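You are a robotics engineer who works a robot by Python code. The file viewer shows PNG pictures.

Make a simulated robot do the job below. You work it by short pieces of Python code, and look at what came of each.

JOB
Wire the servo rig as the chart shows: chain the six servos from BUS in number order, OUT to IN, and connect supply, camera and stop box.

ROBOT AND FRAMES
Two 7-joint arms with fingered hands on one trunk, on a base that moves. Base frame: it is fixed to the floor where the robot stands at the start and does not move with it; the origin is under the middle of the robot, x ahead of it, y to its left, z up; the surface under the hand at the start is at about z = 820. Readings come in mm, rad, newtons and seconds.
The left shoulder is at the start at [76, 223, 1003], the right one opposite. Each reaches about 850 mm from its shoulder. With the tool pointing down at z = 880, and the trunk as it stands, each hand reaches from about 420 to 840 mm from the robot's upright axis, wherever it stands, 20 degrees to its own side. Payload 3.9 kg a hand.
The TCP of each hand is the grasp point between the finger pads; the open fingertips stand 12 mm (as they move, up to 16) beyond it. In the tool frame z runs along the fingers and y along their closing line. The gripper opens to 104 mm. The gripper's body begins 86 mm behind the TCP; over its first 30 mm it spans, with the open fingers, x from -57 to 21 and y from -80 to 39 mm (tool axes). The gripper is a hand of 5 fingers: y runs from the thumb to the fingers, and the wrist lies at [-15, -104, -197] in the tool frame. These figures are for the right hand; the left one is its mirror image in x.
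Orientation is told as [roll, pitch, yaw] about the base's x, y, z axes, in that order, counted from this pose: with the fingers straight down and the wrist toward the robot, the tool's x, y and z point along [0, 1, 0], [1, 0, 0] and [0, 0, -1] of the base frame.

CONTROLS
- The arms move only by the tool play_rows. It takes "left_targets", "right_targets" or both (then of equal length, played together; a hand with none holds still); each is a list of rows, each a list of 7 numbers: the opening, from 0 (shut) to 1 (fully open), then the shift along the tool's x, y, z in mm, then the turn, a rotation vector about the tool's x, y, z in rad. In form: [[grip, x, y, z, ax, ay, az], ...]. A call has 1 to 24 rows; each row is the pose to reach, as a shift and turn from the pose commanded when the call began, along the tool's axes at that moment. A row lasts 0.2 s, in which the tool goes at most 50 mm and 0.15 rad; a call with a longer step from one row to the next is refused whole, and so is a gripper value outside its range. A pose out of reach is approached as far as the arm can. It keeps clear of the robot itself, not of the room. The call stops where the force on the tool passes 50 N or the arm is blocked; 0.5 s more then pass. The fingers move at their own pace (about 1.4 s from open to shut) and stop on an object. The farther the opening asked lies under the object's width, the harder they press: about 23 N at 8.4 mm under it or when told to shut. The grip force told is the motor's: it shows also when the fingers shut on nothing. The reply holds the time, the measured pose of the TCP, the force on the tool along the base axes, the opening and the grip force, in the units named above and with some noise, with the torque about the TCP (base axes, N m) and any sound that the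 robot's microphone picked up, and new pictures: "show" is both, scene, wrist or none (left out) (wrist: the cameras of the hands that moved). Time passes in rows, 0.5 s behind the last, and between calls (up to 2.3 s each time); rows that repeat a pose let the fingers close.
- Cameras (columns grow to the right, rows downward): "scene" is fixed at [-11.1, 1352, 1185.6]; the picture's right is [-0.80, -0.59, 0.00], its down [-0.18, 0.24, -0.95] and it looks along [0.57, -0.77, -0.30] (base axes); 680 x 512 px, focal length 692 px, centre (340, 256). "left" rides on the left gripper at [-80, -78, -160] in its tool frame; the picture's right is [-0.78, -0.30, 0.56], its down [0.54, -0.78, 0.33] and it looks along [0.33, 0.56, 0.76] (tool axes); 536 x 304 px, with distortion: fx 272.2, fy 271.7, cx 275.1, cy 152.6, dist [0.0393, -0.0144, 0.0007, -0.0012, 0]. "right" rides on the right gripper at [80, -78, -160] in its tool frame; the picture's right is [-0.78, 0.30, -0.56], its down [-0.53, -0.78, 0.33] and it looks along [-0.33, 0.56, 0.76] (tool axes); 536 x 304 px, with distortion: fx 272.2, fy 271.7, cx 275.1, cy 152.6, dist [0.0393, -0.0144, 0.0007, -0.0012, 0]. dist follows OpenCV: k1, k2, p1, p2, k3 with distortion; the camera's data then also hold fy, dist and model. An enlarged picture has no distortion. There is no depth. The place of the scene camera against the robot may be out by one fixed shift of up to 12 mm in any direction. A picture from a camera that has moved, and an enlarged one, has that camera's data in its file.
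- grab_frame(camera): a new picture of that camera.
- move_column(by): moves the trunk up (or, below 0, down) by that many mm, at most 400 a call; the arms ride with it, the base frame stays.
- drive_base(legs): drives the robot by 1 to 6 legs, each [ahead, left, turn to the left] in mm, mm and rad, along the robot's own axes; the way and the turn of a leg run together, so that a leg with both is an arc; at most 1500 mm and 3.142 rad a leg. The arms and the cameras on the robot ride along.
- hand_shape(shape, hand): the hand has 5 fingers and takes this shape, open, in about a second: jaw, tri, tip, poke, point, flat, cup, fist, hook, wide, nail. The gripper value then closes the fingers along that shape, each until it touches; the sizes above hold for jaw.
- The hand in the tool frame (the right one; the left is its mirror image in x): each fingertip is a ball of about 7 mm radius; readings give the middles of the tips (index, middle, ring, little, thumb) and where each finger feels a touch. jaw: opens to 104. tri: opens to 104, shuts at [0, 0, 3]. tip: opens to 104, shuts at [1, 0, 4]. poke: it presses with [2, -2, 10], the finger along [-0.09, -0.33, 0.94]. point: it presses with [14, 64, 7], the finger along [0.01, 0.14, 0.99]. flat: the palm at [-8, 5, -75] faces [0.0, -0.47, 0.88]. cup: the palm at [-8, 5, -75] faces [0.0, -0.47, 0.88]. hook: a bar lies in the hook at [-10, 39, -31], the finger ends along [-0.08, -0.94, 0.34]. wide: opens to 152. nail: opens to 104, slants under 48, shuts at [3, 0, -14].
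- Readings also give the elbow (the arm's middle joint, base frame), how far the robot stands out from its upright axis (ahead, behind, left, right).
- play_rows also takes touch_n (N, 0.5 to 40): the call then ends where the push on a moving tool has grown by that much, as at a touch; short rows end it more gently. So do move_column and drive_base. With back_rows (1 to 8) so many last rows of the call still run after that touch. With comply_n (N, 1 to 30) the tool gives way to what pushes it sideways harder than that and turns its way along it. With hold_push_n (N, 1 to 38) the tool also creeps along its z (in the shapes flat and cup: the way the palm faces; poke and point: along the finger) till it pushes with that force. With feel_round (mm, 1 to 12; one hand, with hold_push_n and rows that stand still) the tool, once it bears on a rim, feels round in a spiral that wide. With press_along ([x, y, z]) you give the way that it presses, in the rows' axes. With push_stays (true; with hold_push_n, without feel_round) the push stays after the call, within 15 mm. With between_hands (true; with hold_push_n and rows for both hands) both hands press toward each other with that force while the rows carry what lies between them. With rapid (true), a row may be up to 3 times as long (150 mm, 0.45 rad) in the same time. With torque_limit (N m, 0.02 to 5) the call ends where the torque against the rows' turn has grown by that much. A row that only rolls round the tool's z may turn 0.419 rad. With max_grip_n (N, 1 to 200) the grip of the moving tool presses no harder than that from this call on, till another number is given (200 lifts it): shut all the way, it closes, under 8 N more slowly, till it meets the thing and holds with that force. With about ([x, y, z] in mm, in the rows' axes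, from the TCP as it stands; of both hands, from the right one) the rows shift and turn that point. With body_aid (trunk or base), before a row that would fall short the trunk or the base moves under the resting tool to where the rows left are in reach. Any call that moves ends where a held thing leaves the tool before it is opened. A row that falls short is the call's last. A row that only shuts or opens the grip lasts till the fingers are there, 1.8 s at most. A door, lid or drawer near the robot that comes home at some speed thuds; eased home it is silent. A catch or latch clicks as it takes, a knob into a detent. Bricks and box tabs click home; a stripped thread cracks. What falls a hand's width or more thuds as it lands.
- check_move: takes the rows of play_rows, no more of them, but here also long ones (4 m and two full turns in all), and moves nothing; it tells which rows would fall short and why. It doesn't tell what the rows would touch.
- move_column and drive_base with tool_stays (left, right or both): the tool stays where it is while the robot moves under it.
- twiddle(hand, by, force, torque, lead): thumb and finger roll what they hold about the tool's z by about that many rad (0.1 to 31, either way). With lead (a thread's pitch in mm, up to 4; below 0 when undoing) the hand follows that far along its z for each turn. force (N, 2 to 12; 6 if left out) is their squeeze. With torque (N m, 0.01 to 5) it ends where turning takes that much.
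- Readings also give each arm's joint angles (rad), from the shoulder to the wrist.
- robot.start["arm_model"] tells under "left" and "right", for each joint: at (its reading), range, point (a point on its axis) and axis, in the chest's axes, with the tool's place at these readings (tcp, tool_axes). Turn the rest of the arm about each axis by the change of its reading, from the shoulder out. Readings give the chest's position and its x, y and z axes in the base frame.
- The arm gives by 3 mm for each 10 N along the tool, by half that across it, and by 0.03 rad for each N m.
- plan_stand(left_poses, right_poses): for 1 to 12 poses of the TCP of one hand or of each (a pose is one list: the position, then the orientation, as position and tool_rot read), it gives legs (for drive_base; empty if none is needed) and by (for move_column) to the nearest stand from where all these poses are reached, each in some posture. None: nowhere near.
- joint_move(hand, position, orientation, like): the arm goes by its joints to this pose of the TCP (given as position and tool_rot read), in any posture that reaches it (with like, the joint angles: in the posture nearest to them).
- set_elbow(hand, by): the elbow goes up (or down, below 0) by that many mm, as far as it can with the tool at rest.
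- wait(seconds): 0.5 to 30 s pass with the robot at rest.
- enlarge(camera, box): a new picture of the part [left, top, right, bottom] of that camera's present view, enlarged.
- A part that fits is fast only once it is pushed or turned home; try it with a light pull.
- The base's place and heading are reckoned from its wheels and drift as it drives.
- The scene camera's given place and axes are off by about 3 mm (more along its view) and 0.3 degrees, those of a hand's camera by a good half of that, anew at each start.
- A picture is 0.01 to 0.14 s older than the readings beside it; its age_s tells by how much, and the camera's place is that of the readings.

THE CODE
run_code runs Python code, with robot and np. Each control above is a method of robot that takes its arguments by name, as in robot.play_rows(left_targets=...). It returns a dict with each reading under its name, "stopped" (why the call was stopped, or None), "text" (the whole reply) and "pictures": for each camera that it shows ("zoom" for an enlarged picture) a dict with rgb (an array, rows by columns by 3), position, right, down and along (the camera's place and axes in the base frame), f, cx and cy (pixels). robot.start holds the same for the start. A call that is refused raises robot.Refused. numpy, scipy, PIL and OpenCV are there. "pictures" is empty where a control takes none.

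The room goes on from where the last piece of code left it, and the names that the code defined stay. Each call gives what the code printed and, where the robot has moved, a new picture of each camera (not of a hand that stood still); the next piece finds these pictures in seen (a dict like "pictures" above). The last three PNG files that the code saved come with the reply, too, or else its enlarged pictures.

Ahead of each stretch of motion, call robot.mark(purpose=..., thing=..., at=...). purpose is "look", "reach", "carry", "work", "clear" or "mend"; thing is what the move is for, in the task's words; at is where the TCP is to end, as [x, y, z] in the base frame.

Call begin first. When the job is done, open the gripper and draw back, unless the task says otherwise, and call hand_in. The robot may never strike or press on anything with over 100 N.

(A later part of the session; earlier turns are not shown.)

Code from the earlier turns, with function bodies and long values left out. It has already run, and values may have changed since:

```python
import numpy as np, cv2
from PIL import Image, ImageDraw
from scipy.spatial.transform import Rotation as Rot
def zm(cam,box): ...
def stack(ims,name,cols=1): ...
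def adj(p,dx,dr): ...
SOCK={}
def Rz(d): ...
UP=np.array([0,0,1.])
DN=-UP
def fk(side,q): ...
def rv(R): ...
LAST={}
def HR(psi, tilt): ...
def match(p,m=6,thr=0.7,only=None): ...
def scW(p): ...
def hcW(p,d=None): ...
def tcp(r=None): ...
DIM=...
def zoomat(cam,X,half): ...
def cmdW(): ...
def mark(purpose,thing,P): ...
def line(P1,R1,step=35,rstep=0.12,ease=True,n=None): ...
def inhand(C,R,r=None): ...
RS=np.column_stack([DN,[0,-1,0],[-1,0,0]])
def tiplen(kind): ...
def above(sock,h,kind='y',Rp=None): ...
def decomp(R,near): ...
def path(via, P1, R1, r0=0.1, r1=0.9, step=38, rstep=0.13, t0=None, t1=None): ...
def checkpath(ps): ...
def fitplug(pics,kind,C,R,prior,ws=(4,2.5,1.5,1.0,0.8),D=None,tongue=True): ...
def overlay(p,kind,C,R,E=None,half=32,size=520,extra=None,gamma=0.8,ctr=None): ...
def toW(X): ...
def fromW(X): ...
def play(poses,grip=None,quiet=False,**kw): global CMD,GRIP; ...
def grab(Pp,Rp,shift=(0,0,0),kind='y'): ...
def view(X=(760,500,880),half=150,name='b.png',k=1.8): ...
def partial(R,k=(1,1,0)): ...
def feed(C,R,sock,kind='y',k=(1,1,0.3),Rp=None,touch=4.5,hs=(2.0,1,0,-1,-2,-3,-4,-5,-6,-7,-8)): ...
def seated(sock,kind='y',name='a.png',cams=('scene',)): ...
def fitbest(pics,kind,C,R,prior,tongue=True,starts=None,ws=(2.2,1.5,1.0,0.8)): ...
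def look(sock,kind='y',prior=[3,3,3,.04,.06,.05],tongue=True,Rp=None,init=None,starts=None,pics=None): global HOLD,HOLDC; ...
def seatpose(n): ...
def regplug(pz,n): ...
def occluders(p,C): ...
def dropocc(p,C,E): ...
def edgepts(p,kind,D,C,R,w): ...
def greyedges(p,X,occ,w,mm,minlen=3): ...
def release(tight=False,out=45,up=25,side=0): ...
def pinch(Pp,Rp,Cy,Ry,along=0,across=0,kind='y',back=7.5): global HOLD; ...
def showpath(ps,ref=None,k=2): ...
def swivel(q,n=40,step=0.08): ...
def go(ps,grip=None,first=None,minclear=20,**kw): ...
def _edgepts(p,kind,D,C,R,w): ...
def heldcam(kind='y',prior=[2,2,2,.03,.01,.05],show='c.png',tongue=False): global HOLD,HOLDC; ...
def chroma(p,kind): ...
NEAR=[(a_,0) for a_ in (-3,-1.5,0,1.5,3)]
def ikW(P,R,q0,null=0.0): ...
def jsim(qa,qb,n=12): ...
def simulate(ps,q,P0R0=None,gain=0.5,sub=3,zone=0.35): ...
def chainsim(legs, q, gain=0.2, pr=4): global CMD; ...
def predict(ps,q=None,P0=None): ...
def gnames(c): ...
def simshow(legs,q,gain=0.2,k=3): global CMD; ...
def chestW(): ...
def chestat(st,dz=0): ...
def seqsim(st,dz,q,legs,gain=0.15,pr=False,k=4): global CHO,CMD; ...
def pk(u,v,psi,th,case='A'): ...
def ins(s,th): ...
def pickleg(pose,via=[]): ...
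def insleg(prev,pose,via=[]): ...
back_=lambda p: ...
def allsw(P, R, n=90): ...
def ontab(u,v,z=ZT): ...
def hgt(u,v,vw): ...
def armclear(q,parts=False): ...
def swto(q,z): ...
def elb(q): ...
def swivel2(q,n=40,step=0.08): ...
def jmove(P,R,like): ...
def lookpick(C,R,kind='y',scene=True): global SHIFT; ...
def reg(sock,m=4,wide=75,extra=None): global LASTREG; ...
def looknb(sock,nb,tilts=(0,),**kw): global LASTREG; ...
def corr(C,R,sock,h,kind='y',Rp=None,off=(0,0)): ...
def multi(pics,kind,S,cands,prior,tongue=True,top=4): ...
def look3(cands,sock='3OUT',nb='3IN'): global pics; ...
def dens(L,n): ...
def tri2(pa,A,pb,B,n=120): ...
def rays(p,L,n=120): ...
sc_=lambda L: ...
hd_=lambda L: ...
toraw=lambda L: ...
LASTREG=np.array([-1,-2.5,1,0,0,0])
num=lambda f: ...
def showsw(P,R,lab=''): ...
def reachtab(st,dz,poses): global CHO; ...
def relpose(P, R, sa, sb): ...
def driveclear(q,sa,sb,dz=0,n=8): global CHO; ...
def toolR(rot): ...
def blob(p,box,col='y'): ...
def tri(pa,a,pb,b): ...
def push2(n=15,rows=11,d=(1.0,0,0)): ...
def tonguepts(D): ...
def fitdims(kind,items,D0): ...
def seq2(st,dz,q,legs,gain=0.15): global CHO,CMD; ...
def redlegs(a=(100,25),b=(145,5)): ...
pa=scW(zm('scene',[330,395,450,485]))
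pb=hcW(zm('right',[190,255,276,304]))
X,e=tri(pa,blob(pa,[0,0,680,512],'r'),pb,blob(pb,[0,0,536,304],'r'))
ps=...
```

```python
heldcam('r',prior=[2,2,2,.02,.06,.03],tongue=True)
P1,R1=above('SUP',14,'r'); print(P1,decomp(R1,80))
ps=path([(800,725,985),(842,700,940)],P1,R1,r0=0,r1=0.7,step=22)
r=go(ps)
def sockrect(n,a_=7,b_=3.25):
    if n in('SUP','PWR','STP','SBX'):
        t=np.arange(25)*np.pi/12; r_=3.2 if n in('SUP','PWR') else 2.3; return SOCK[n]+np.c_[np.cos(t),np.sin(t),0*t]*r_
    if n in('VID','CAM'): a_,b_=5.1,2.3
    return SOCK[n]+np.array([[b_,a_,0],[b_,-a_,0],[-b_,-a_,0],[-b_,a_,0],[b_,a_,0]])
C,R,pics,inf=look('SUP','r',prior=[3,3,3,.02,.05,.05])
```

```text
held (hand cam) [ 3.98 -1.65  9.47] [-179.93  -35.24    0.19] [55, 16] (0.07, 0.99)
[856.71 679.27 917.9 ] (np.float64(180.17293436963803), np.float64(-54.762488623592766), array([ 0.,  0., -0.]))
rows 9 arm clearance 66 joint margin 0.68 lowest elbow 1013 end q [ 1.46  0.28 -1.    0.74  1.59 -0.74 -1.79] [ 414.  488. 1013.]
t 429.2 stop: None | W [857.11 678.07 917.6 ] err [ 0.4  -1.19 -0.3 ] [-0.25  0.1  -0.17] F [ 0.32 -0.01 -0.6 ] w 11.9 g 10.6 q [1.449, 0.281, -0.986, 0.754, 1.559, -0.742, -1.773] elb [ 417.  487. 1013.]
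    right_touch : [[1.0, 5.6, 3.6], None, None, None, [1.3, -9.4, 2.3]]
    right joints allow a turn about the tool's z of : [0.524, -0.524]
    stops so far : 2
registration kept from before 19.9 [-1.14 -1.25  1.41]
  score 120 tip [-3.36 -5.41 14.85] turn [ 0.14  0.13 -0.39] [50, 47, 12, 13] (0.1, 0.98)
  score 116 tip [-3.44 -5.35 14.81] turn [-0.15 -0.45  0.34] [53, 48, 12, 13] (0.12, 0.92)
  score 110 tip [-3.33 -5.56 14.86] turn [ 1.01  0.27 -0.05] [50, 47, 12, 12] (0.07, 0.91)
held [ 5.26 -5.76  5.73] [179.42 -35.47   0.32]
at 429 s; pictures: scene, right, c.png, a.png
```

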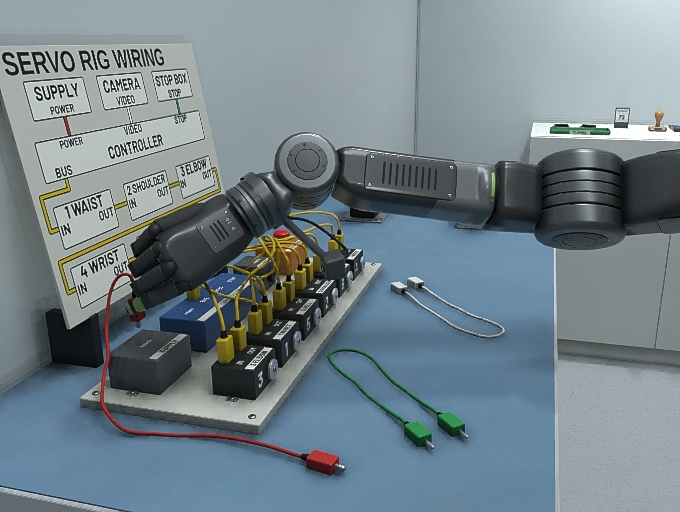

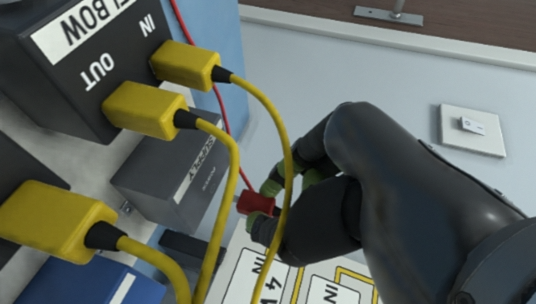

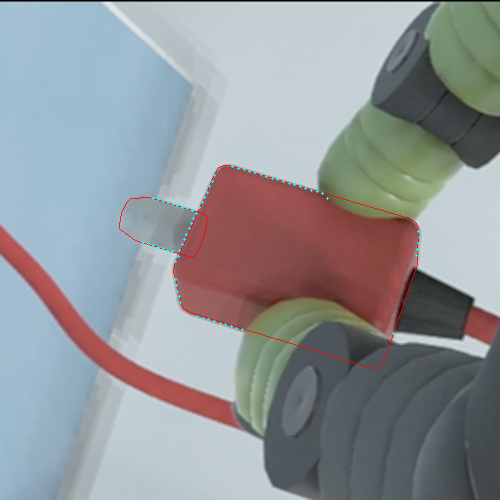

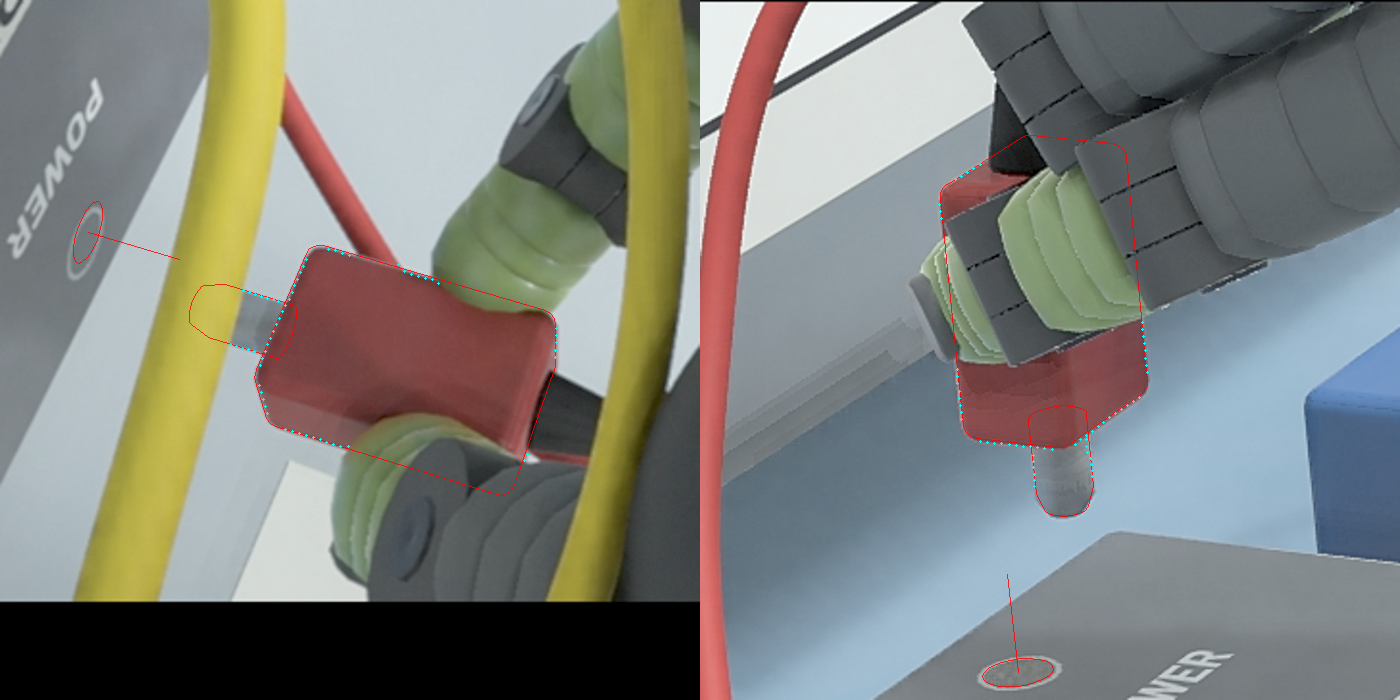

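```python
def reg1(sock,m=6,thr=0.6,names=None):
    global LASTREG
    S=SOCK[sock]; pz=zoomat('right',S+[-4,0,16],34); p=adj(pz,LASTREG[:3],LASTREG[3:])
    M=match(p,m=m,thr=thr,only=names or ['s'+sock,'t'+sock]); print([(a[0],a[4][:2].round(2),round(float(a[5]),2)) for a in M])
    if not M: print('no match'); return p
    sh=[]
    for a in M:
        dv=(a[1]-p['position'])/np.linalg.norm(a[1]-p['position']); sh.append(-(a[4]-dv*(a[4]@dv)))
    print('shifts',np.round(sh,2).tolist()); LASTREG=np.r_[LASTREG[:3]+np.mean(sh,0),LASTREG[3:]]
    return adj(pz,LASTREG[:3],LASTREG[3:])
def look1(sock,kind,names=None,**kw):
    return look(sock,kind,pics=[reg1(sock,names=names),zoomat('scene',SOCK[sock]+UP*18,35)],**kw)
C,R,pics,inf=look1('SUP','r',prior=[3,3,3,.02,.05,.05])
```

```text
[('tSUP', array([ 0.7 , -1.33]), 0.93)]
shifts [[-0.64, 1.35, -0.03]]
  score 123 tip [-4.27 -4.1  15.08] turn [-0.47 -0.62 -0.51] [52, 47, 14, 14] (0.07, 0.97)
  score 122 tip [-4.23 -4.14 15.1 ] turn [-0.28 -0.45 -0.42] [53, 47, 14, 14] (0.08, 0.95)
  score 121 tip [-4.24 -4.08 15.09] turn [-0.49 -0.53 -0.59] [51, 47, 14, 13] (0.07, 0.97)
held [ 5.43 -4.68  5.09] [178.88 -34.71   1.06]
at 429 s; pictures: a.png
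```

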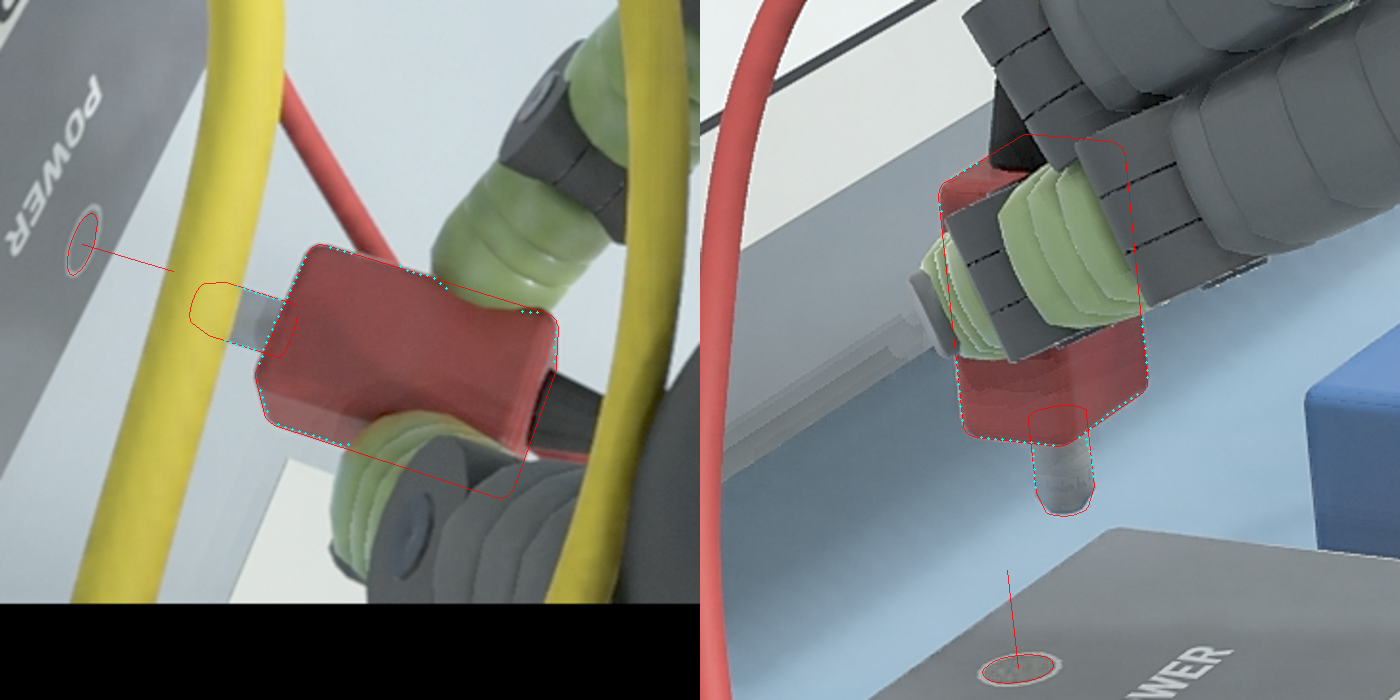

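```python
r=go(line(*corr(C,R,'SUP',3,'r',Rp=partial(R,(.8,.8,0))),n=5))
C,R,pics,inf=look1('SUP','r',prior=[3,3,3,.02,.05,.05],starts=NEAR)
```

```text
rows 5 arm clearance 54 joint margin 0.66 lowest elbow 1008 end q [ 1.44  0.25 -0.98  0.71  1.56 -0.72 -1.82] [ 415.  496. 1008.]
t 430.7 stop: None | W [862.13 683.58 906.  ] err [1.   1.22 0.52] [ 0.32  0.15 -0.17] F [-0.19  0.07 -0.1 ] w 11.9 g 10.7 q [1.435, 0.251, -0.972, 0.705, 1.567, -0.723, -1.826] elb [ 417.  498. 1007.]
    right_touch : [[0.9, 6.3, 4.6], None, None, None, [0.6, -10.0, 3.6]]
    right joints allow a turn about the tool's z of : [0.524, -0.349]
    stops so far : 2
[('tSUP', array([2.84, 3.03]), 0.88)]
shifts [[0.29, -1.65, -1.16]]
  score 93 tip [-0.12  0.03  3.32] turn [-1.34 -0.47 -1.23] [48, 46, 16, 13] (0.1, 0.76)
  score 93 tip [ 0.01 -0.21  3.4 ] turn [-0.12  0.08 -0.92] [46, 49, 16, 13] (0.09, 0.75)
  score 92 tip [ 0.01 -0.21  3.38] turn [-0.1   0.05 -0.82] [47, 48, 16, 13] (0.12, 0.74)
held [ 6.12 -6.38  4.42] [177.36 -34.48   2.17]
at 431 s; pictures: scene, right, a.png
```

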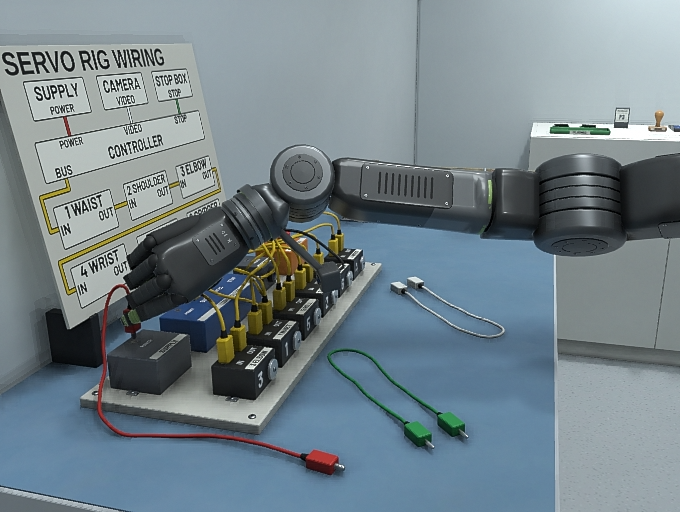

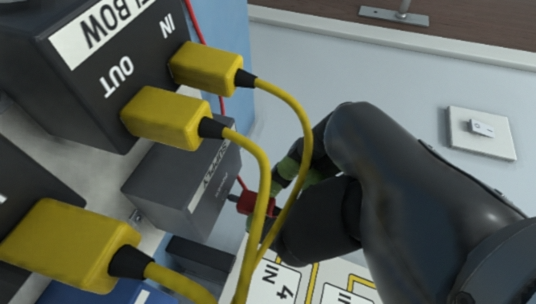

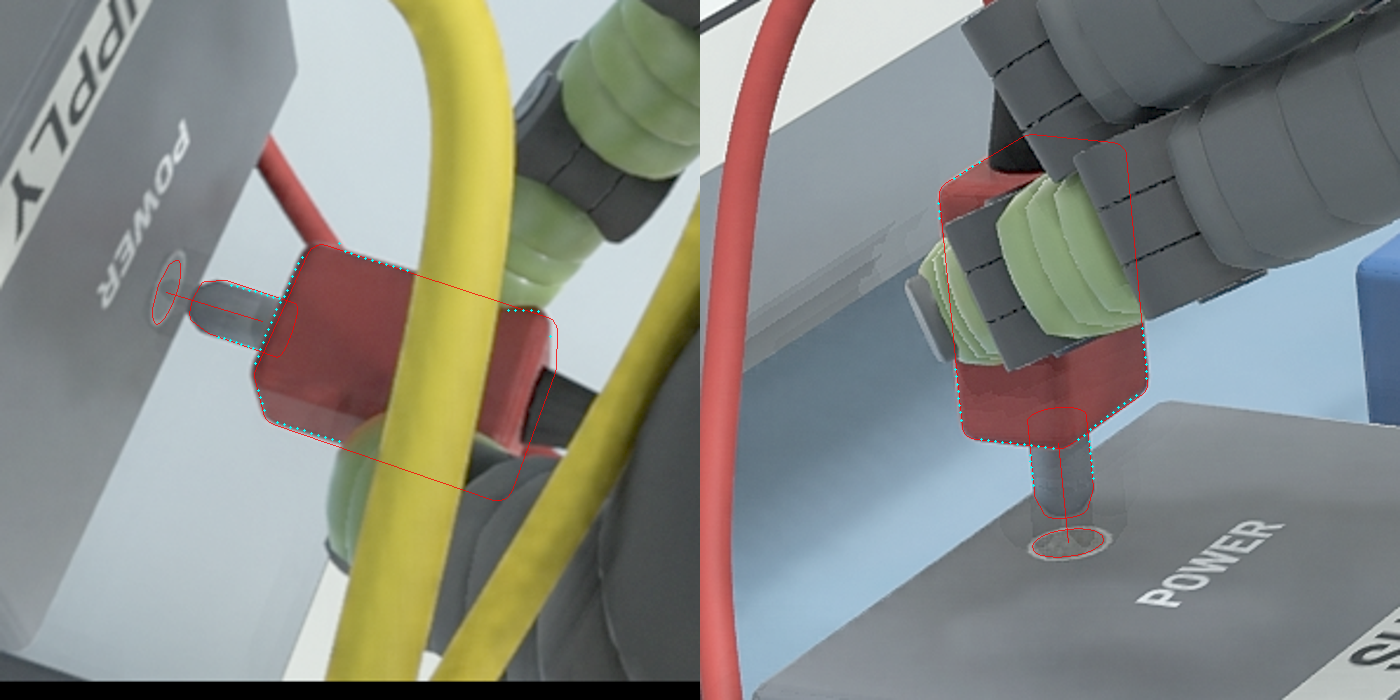

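```python
mark('work','red plug into SUPPLY POWER',SOCK['SUP']+[-3,0,19])
d=feed(C+[-0.1,-0.2,0],R,'SUP','r',k=(.3,.3,0))
if d<-2: r=push2(15,11,(1.0,0,0))
g_,im=seated('SUP','r',cams=('scene','right'))
```

```text
t 433.5 stop: stopped in row 11 (right hand): the force on the tool changed by as much as was asked; the commanded pose now lies on the row's line, as far along as the tool got | W [861.03 684.09 898.6 ] err [-1.24  0.14  3.97] [-0.06  0.09  0.11] F [-0.95  0.88  1.3 ] w 9.0 g 23.3 q [1.424, 0.248, -0.97, 0.705, 1.56, -0.716, -1.831] elb [ 416.  499. 1002.]
    right_touch : [[0.3, 8.1, 3.2], None, None, None, [0.2, -8.0, 2.5]]
    right joints allow a turn about the tool's z of : [1.396, -0.349]
    stops so far : 2
    stopped in row 11 (right hand) : the force on the tool changed by as much as was asked; the commanded pose now lies on the row's line, as far along as the tool got
depth by arm -4.1
t 435.9 stop: None | W [860.83 685.55 892.9 ] err [-1.21  1.46 -5.7 ] [ 0.4  -0.97  0.24] F [-2.63  1.82 13.2 ] w 5.3 g 23.2 q [1.405, 0.239, -0.949, 0.689, 1.569, -0.698, -1.878] elb [415. 502. 999.]
    right_mean force : [-3.18, 0.49, 12.58]
    right_touch : [[-0.1, 8.1, 5.2], None, None, None, [-5.7, -6.8, 1.9]]
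    right joints allow a turn about the tool's z of : [1.396, -0.349]
    stops so far : 2
SUP gap 3.02 [12, 0] (0.23, 0.67)
at 436 s; pictures: scene, right, a.png
```

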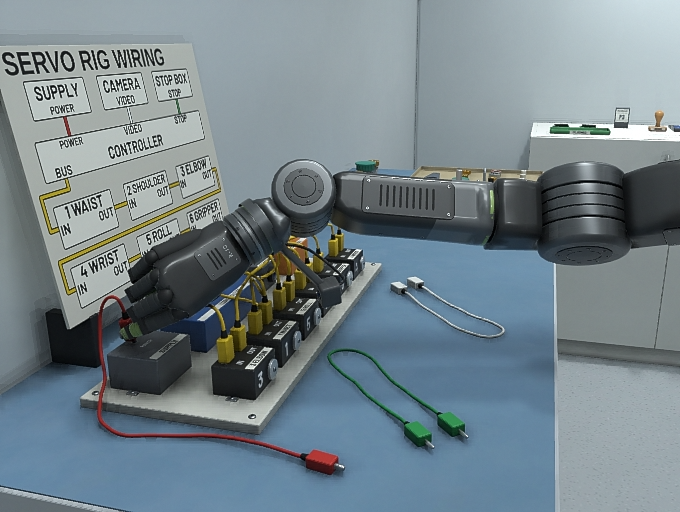

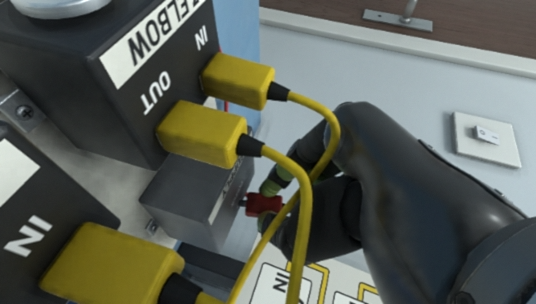

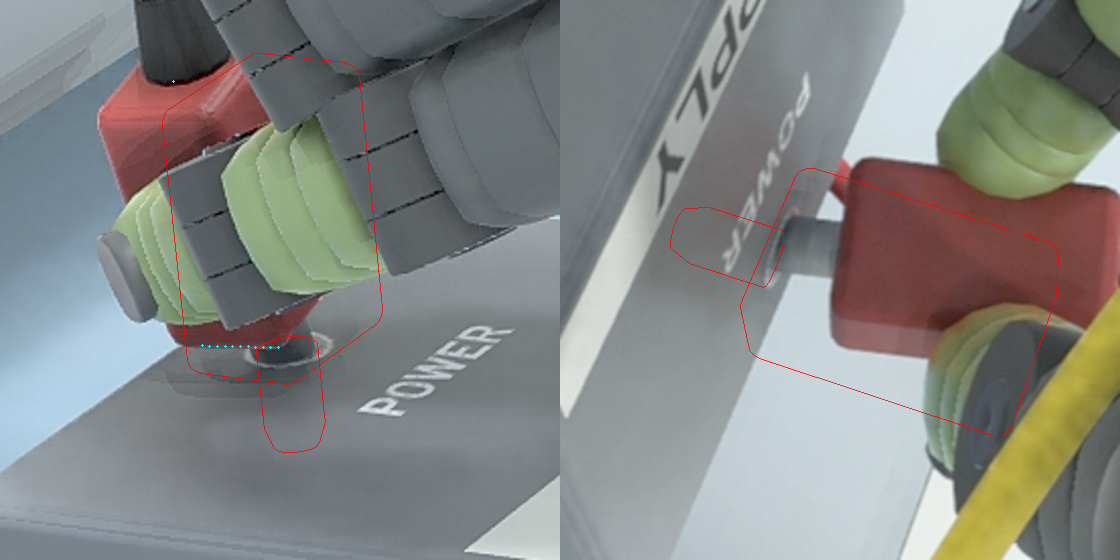

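```python
print(LAST['right_fingertips'],LAST['right_gripper_width'],LAST['right_force'],LAST['right_ft_torque'])
pics=[reg1('SUP'),zoomat('scene',SOCK['SUP']+UP*18,30)]
outs=[]
for tu in (8,14,20):
    for tv in (0,6,12):
        R_=Rot.from_rotvec(np.radians([-tv,tu,0])).as_matrix()@RS; C_=SOCK['SUP']-R_[:,0]*(12.6+5.5)
        c_,r_,inf=fitplug(pics,'r',C_,R_,[2,2,2,.1,.1,.1],ws=(3,2,1.5,1,.8)); outs.append((sum(inf['n'])*inf['med'][1] if inf['med'] else 0,c_,r_,inf,[list(p['E']) for p in pics]))
outs.sort(key=lambda o:-o[0])
for sc_,c_,r_,inf,_ in outs[:4]: print(round(sc_),'tip',c_+r_[:,0]*tiplen('r')-SOCK['SUP'],'turn',np.degrees(rv(RS@r_.T)),inf['n'],inf['med'])
_,C,R,inf,Es=outs[0]
for p,E in zip(pics,Es): p['E']=E
P_,Rt=tcp(); ft=np.array(LAST['right_fingertips'])
print('tips in plug axes (by arm)',[(R.T@(P_+Rt@f_-C)).round(1) for f_ in ft[[0,4]]],'held',inhand(C,R)[0])
stack([overlay(q,'r',C,R,half=34,size=700,gamma=0.6,extra=[sockrect('SUP')]) for q in pics],'a.png',cols=2)
```

```text
[[1.3, 11.7, 5.2], [-8.1, -1.8, -59.2], [-24.8, -3.9, -65.8], [-37.5, -6.6, -71.8], [-6.4, -11.0, 2.1]] 5.3 [-3.1, 0.8, 13.2] [0.11, 0.03, 0.0]
[('tSUP', array([0.57, 0.3 ]), 0.75)]
shifts [[-0.02, -0.06, -0.15]]
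94 tip [-0.56  0.05 -3.64] turn [11.42 -6.35 -9.49] [47, 32, 20, 9] (0.08, 0.87)
86 tip [-0.7  -0.14 -3.65] turn [12.64 -6.85 -8.92] [49, 33, 20, 7] (0.08, 0.79)
68 tip [-1.21 -0.09 -2.87] turn [ 14.56 -15.29  -7.85] [38, 19, 20, 10] (0.08, 0.78)
62 tip [-0.84  0.53 -3.95] turn [ 7.35 -7.35 -5.64] [44, 33, 17, 10] (0.21, 0.6)
tips in plug axes (by arm) [array([ -1.1, -14.8,  -3.3]), array([-4.7,  8.9, -0.6])] held [ 0.07 -3.39  3.4 ]
at 436 s; pictures: a.png
```

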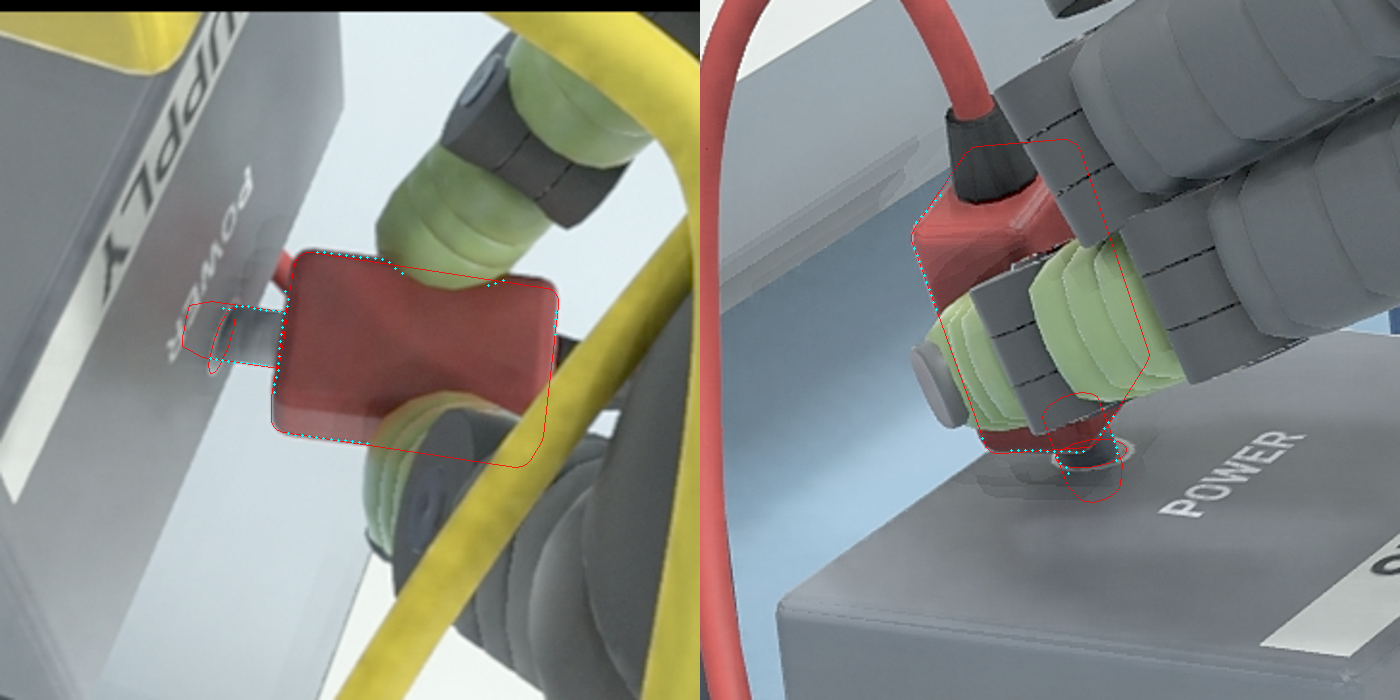

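```python
mark('mend','red plug leaning in SUPPLY POWER',SOCK['SUP']+[-2,0,19])
Pn,Rn=corr(C,R,'SUP',-3.6,'r',Rp=partial(R,(1.0,0.9,0.75))); Pc,Rc=cmdW(); print(Pn-Pc,np.degrees(rv(Rc.T@Rn)))
ps=line(Pn,Rn,n=8)+[(Pn,Rn)]*2
o,cl,mg=predict(ps); print(cl,mg,o[-1],checkpath(ps),Pn+Rn@[80,-78,-160])
r=play(ps,hold_push_n=11,press_along=[float(v) for v in Rc.T@DN]); print(r['right_fingertips'])
def fitin(sock,kind,C,R,name='a.png',names=None,starts=((0,0),)):
    pics=[reg1(sock,names=names),zoomat('scene',SOCK[sock]+UP*18,30)]; outs=[]
    for tu,tv in starts:
      for dz in (0,-2,-4):
        R_=Rot.from_rotvec(np.radians([-tv,tu,0])).as_matrix()@R; C_=C+R[:,0]*tiplen(kind)-R_[:,0]*tiplen(kind)+UP*dz
        c_,r_,inf=fitplug(pics,kind,C_,R_,[2,2,2,.1,.1,.1],ws=(3,2,1.5,1,.8)); outs.append((sum(inf['n'])*inf['med'][1] if inf['med'] else 0,c_,r_,inf,[list(p['E']) for p in pics]))
    outs.sort(key=lambda o:-o[0])
    for sc_,c_,r_,inf,_ in outs[:3]: print(round(sc_),'tip',c_+r_[:,0]*tiplen(kind)-SOCK[sock],'turn',np.degrees(rv(RS@r_.T)),inf['n'],inf['med'])
    _,C,R,inf,Es=outs[0]
    for p,E in zip(pics,Es): p['E']=E
    stack([overlay(q,kind,C,R,half=34,size=700,gamma=0.6,extra=[sockrect(sock)]) for q in pics],name,cols=2); return C,R
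C,R=fitin('SUP','r',SOCK['SUP']+UP*(21.8-4),RS,starts=((0,0),(4,4),(-4,0)))
```

```text
[-1.11 -4.59  1.01] [-0.42 -5.69 13.46]
12.902392711259154 0.6460852898753865 (array([ 1.27,  0.31, -0.9 ,  0.88,  1.54, -0.46, -1.73]), array([393.86, 478.02, 961.53])) every row is in reach [673.31 623.77 885.84]
t 438.1 stop: None | W [858.99 683.46 891.1 ] err [-0.73  2.5  -2.81] [-0.14  0.06  0.15] F [-2.07  4.49 10.7 ] w 5.3 g 22.9 q [1.269, 0.305, -0.894, 0.873, 1.539, -0.461, -1.747] elb [396. 481. 957.]
    right_mean force : [-3.85, 3.38, 10.23]
    right_touch : [[-0.1, 9.1, 5.1], None, None, None, [-5.8, -6.4, 1.9]]
    right joints allow a turn about the tool's z of : [1.396, -1.047]
    stops so far : 2
[[1.3, 11.7, 5.2], [-8.1, -1.8, -59.2], [-24.8, -3.9, -65.8], [-37.5, -6.6, -71.8], [-7.6, -10.0, 1.4]]
[]
no match
63 tip [-0.8   0.64 -5.  ] turn [ 1.83 -4.9  -2.43] [15, 42, 0, 8] (0.07, 0.97)
62 tip [-0.79  0.63 -5.03] turn [ 1.75 -4.88 -1.72] [15, 41, 0, 9] (0.07, 0.95)
60 tip [-0.48  0.26 -4.98] turn [ 2.96 -4.09 -3.36] [14, 42, 0, 8] (0.06, 0.94)
at 438 s; pictures: scene, right, a.png
```

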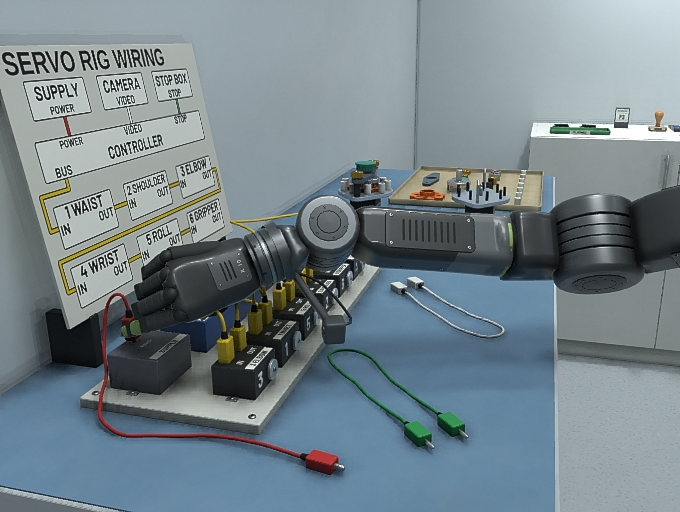

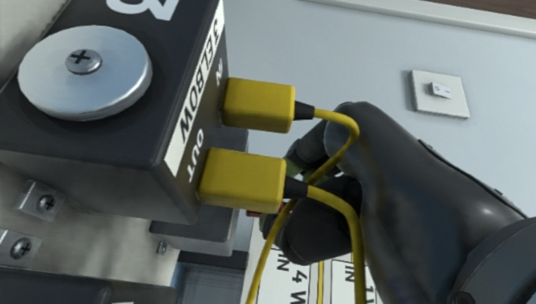

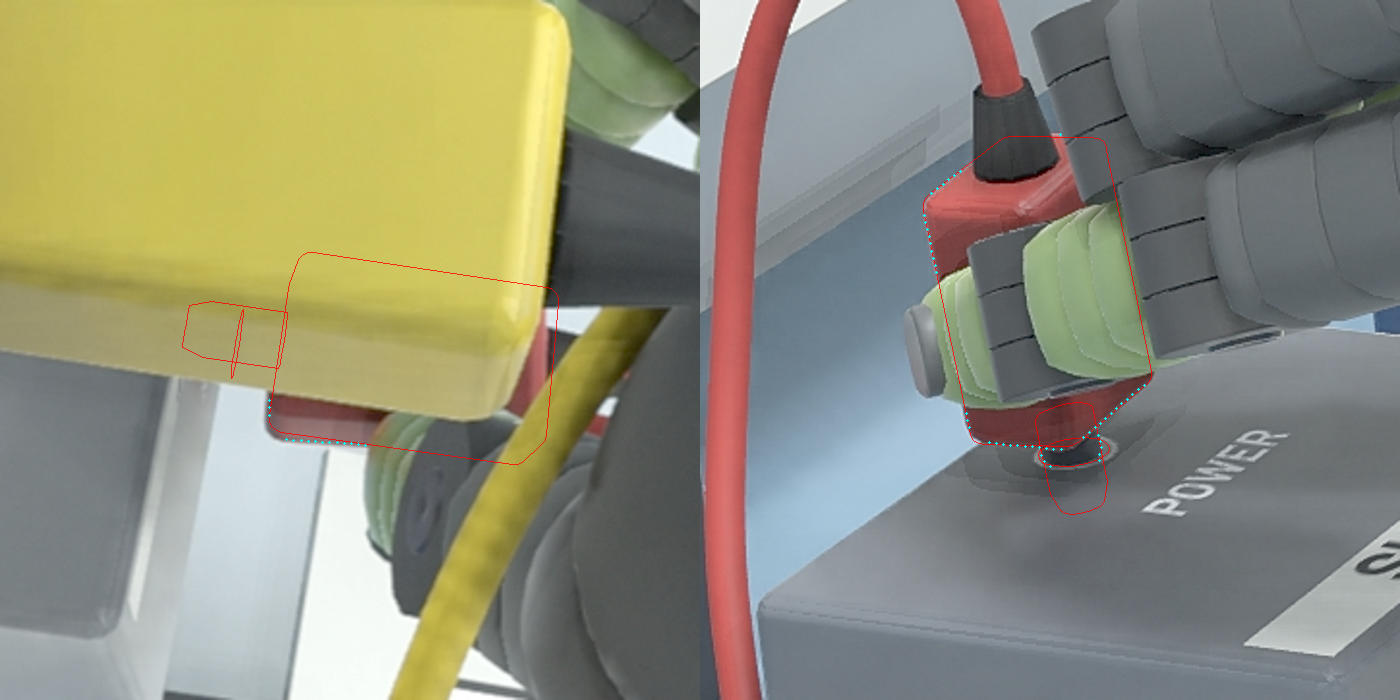

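```python
view((745,620,900),85,'a.png',k=1.6)
q=np.array(LAST['right_joint angles']); print(armclear(q,True)); c,Cm=chestW(); print((fk('right',q)[2]@Cm.T+c).round()); print(LAST['right_force'],LAST['right_ft_torque'],decomp(tcp()[1],80))
```

```text
(np.float64(81.62057853767371), np.float64(10.137184764984909), np.float64(176.10036097327713), np.float64(292.736513890086))
[[ 102.  637. 1080.]
 [ 101.  568. 1080.]
 [ 186.  537. 1041.]
 [ 394.  481.  960.]
 [ 490.  502.  958.]
 [ 680.  577.  980.]
 [ 723.  609.  965.]]
[-3.5, 3.5, 10.7] [0.09, 0.07, 0.03] (np.float64(173.64332071785395), np.float64(-61.52956898030323), array([-0.09,  0.01,  0.17]))
at 438 s; pictures: a.png
```

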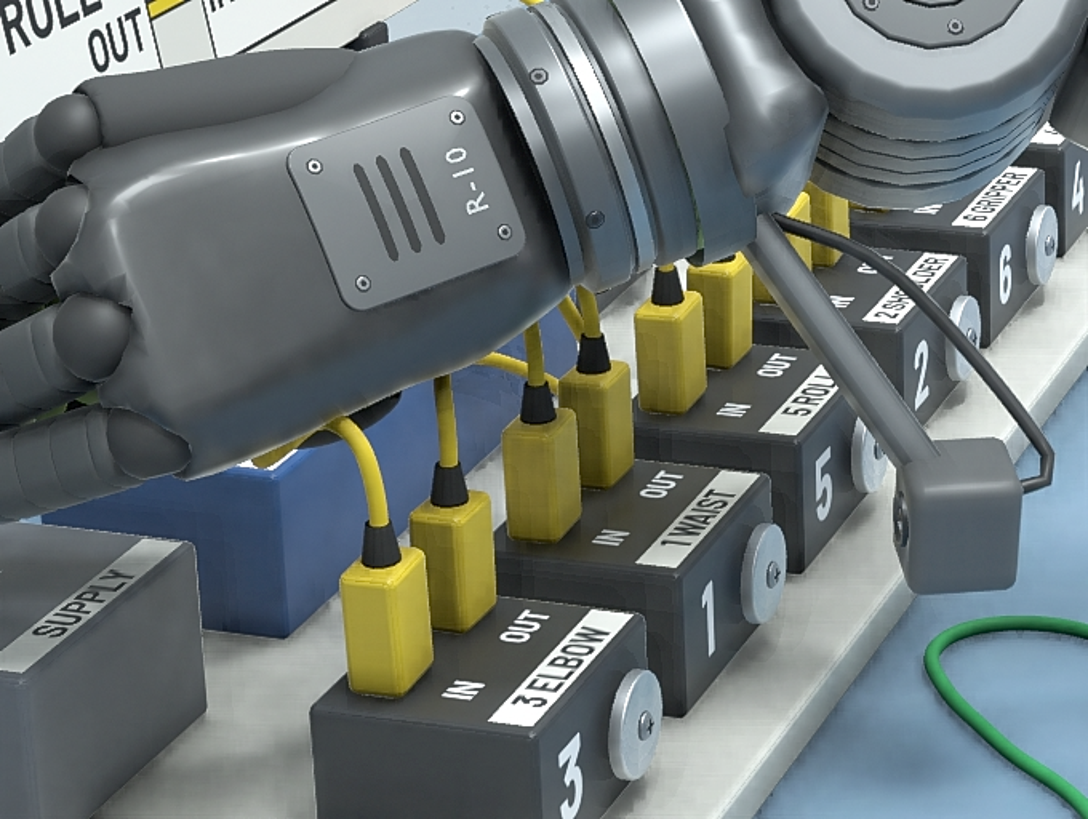

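```python
mark('work','red plug into SUPPLY POWER',SOCK['SUP']+[-3,0,15])
r=push2(15,10,(-2.0,0.3,0)); print(r['right_fingertips'])
g_,im=seated('SUP','r',cams=('scene','right'))
```

```text
t 440.3 stop: None | W [857.65 682.99 888.9 ] err [ 0.66 -0.76 -2.2 ] [ 0.04 -0.12 -0.02] F [-1.91  3.79 13.9 ] w 5.3 g 23.1 q [1.257, 0.307, -0.89, 0.881, 1.538, -0.452, -1.751] elb [396. 481. 955.]
    right_mean force : [-3.28, 3.59, 13.8]
    right_touch : [[0.3, 8.9, 4.4], None, None, None, [-6.7, -4.8, 1.1]]
    right joints allow a turn about the tool's z of : [1.396, -1.047]
    stops so far : 2
[[1.3, 11.7, 5.2], [-8.1, -1.8, -59.2], [-24.8, -3.9, -65.8], [-37.5, -6.6, -71.8], [-8.8, -10.4, 1.4]]
SUP gap 2.0 [26, 0] (0.06, 0.81)
at 440 s; pictures: scene, right, a.png
```

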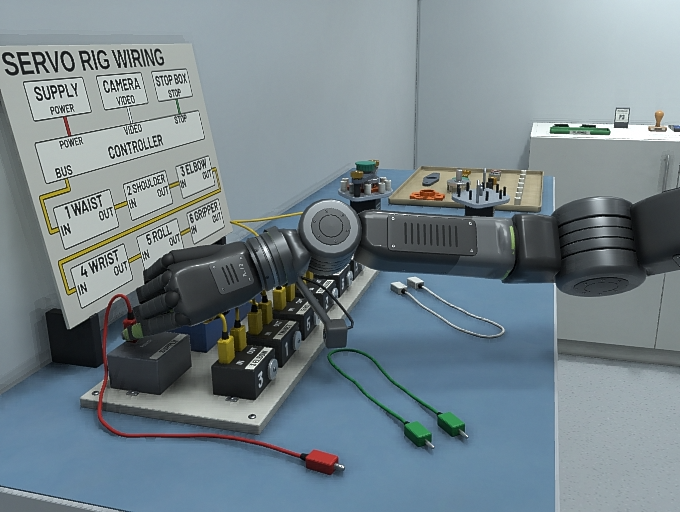

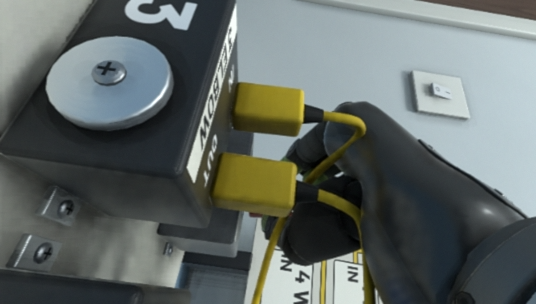

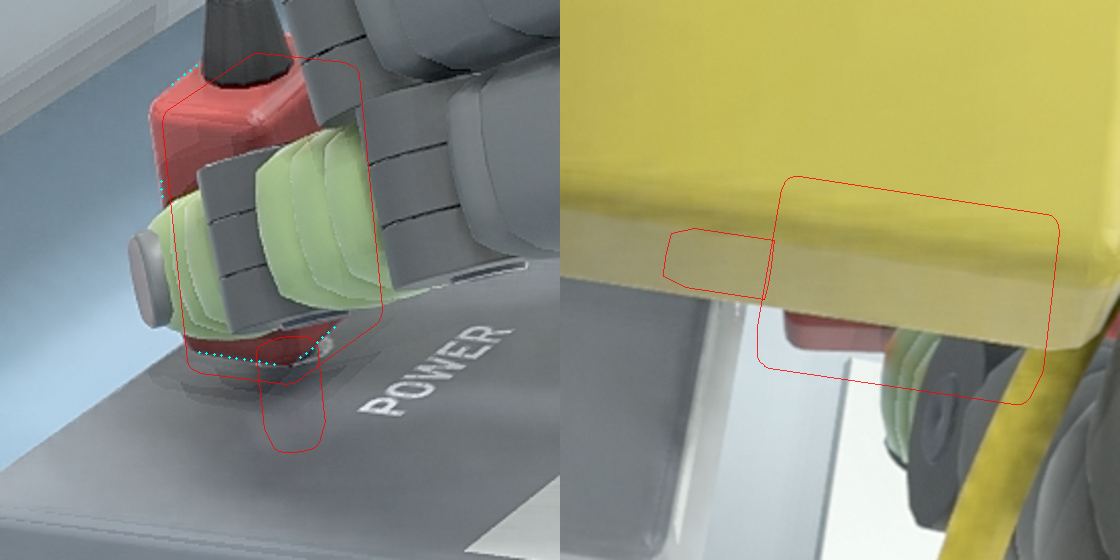

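```python
r=push2(17,9,(-1.0,1.0,0)); print(r['right_fingertips'])
g_,im=seated('SUP','r',cams=('scene','right'))
```

```text
t 442.3 stop: None | W [858.47 682.9  886.  ] err [ 1.82 -1.09 -2.9 ] [ 0.03 -0.23 -0.1 ] F [-0.97  3.45 16.1 ] w 5.2 g 22.9 q [1.25, 0.304, -0.885, 0.88, 1.539, -0.447, -1.759] elb [397. 481. 954.]
    right_mean force : [-2.03, 2.59, 15.83]
    right_touch : [[0.0, 8.7, 4.8], None, None, None, [-8.9, -5.2, 1.0]]
    right joints allow a turn about the tool's z of : [1.396, -1.222]
    stops so far : 2
[[1.3, 11.7, 5.2], [-8.1, -1.8, -59.2], [-24.8, -3.9, -65.8], [-37.5, -6.6, -71.8], [-11.0, -8.3, -0.1]]
SUP gap 1.52 [19, 0] (0.07, 1.0)
at 442 s; pictures: scene, a.png
```

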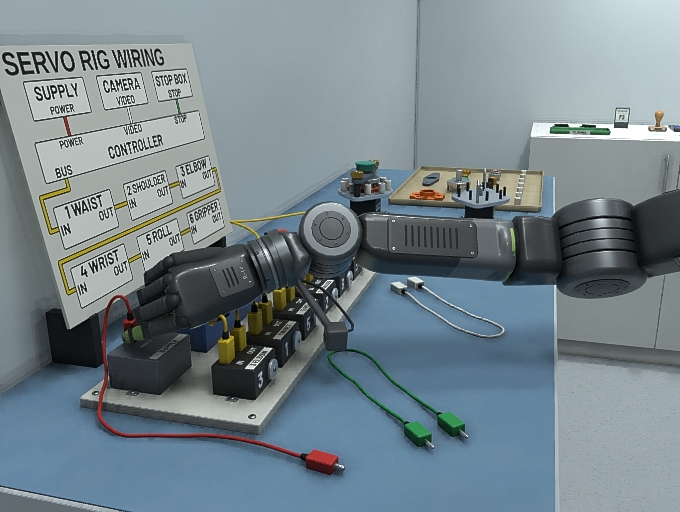

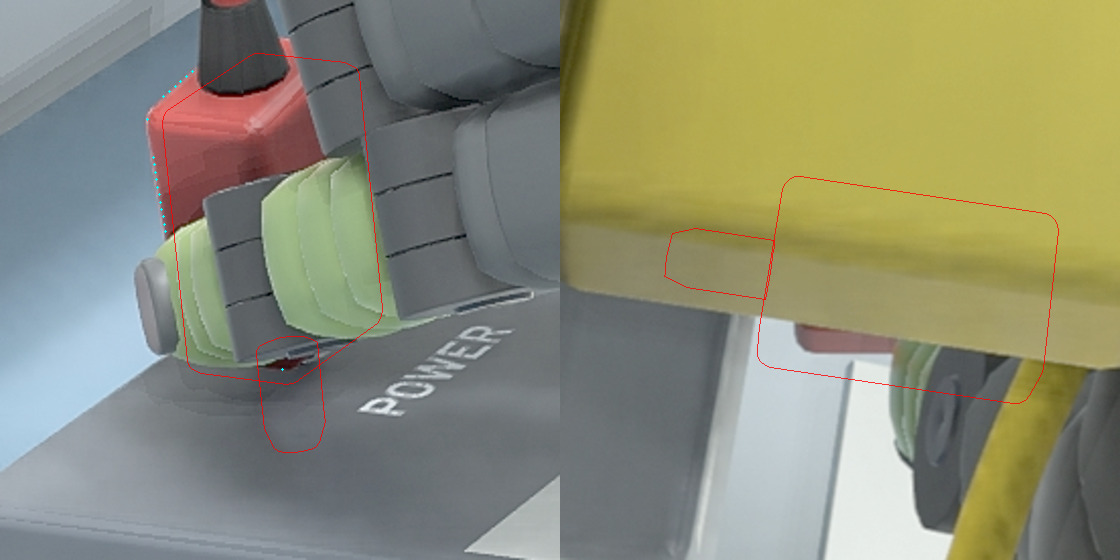

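```python
MIDT=np.array([0.5,-1.5,3.5])
Pm_=np.array([864.6,683.6,910.6])+HR(180,-54.7)@MIDT
Rn=HR(183,-50)@Rz(8); Pn=Pm_-Rn@MIDT
Pc,Rc=cmdW(); f_=LAST['right_force'][2]; dz=np.array([-0.15,0,0.6])*f_
L_=line(Pn+UP*2,Rn,n=6)
ps=[(Pc+dz*0.7,Rc),(Pc+dz+UP*1,Rc),(Pc+dz+UP*4,Rc)]+[(p_+dz+UP*4*(1-(i+1)/6),r_) for i,(p_,r_) in enumerate(L_)]
mark('mend','red plug in SUPPLY POWER, new grip',Pn)
r=go(ps,grip=0.19,minclear=0); print(Pn,r['right_fingertips'])
def tipsview(sock,kind,name='a.png',gap=0):
    C=SOCK[sock]+UP*(DIM[kind][0]/2+gap); pics=[reg1(sock),zoomat('scene',C+UP*8,35)]
    for p in pics: p['E']=[]
    stack([overlay(p,kind,C,RS,half=36,size=700,gamma=0.6,ctr=C+UP*8) for p in pics],name,cols=2); return pics
g_,im=seated('SUP','r',name=None); pics=tipsview('SUP','r',gap=g_)
```

```text
rows 9 arm clearance 11 joint margin 0.54 lowest elbow 958 end q [ 1.48  0.2  -0.9   0.58  1.62 -0.8  -1.81] [ 418.  513. 1022.]
t 444.5 stop: None | W [862.4  682.31 909.3 ] err [ -0.05  -1.09 -13.32] [-0.12  1.08  0.04] F [-0.31  0.33 -1.2 ] w 21.5 g 0.1 q [1.468, 0.197, -0.883, 0.557, 1.618, -0.806, -1.826] elb [ 419.  515. 1018.]
    right joints allow a turn about the tool's z of : [0.524, -0.175]
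    stops so far : 2
[864.87 683.4  910.96] [[0.5, 16.6, 4.1], [-8.6, -4.6, -47.3], [-25.2, -7.3, -54.6], [-36.3, -7.7, -62.2], [0.7, -18.1, 2.5]]
SUP gap 2.34 [80, 0] (0.21, 0.57)
[]
no match
at 444 s; pictures: scene, right, left, a.png
```

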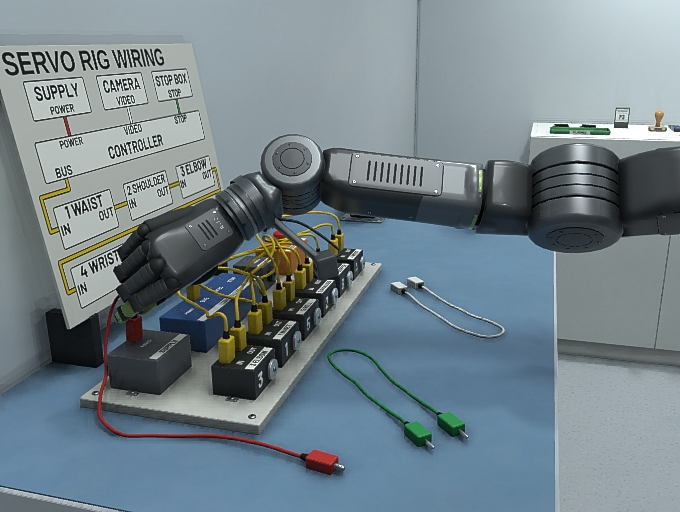

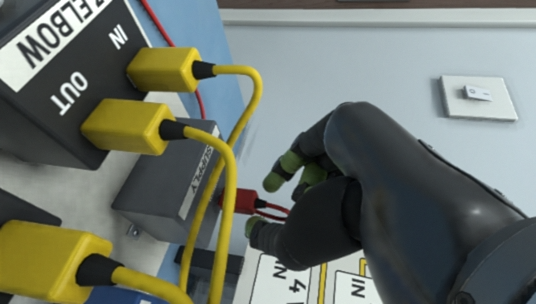

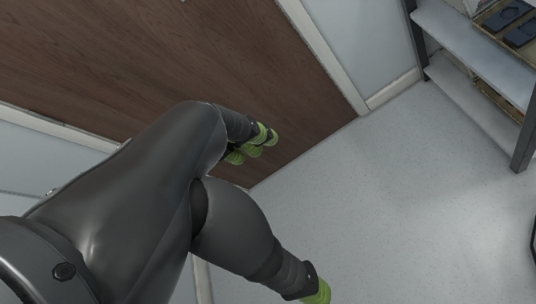

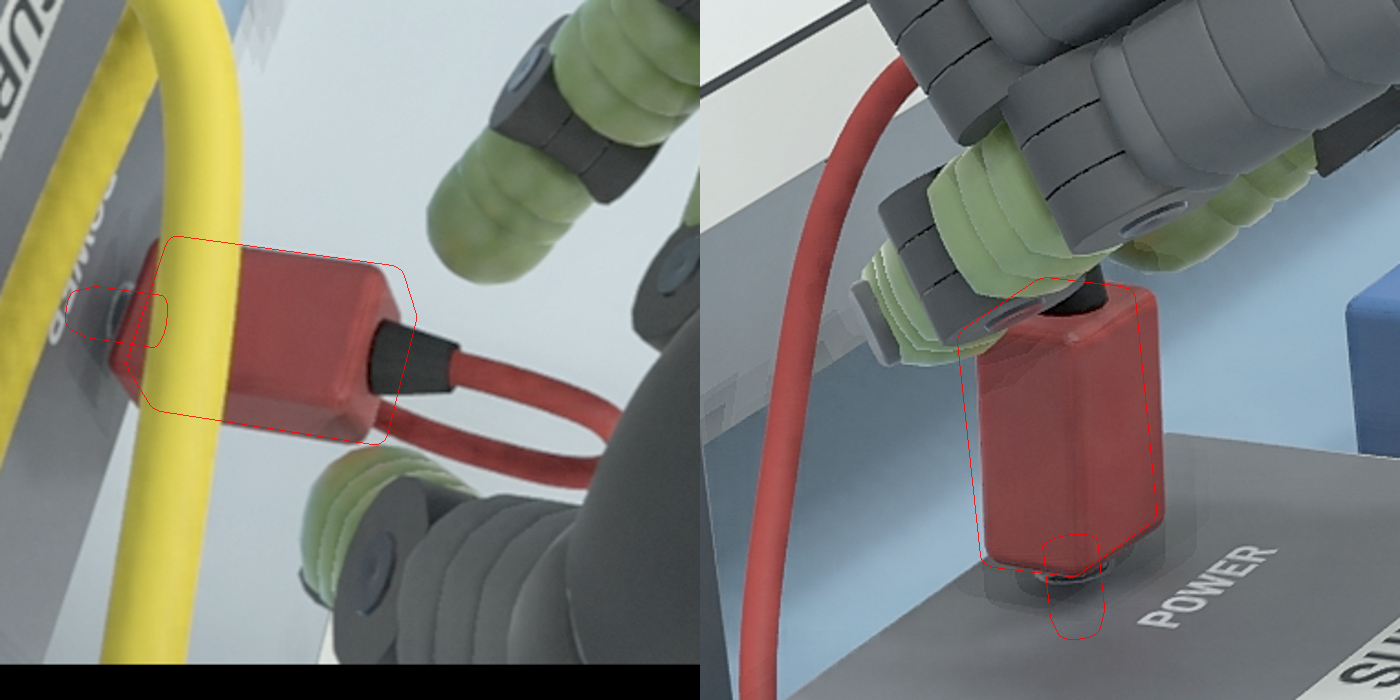

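```python
Pc,Rc=cmdW(); T_=Pc+[-0.7,0,4.0]
r=play([(T_,Rc)]*4,grip=[0.19,0.1,0.0,0.0]); print(r['right_fingertips'])
pics=tipsview('SUP','r',gap=2.3)
```

```text
t 446.3 stop: None | W [861.75 680.84 913.3 ] err [ 0.05 -1.47  0.  ] [-0.23 -0.1  -0.13] F [ 0.17 -0.7   1.4 ] w 8.3 g 5.4 q [1.47, 0.204, -0.888, 0.576, 1.609, -0.808, -1.805] elb [ 421.  513. 1018.]
    right_mean force : [0.28, -0.09, 0.36]
    right_touch : [[2.2, 2.9, 4.5], None, None, None, [1.0, -1.7, 5.1]]
    right joints allow a turn about the tool's z of : [0.524, -0.175]
    stops so far : 2
[[0.1, 8.0, 2.7], [-9.4, -3.9, -51.5], [-25.0, -5.8, -60.5], [-36.7, -7.3, -66.0], [0.1, -8.0, 1.6]]
[('tSUP', array([-0.29, -0.17]), 0.61)]
shifts [[0.04, 0.05, 0.12]]
at 446 s; pictures: scene, right, a.png
```

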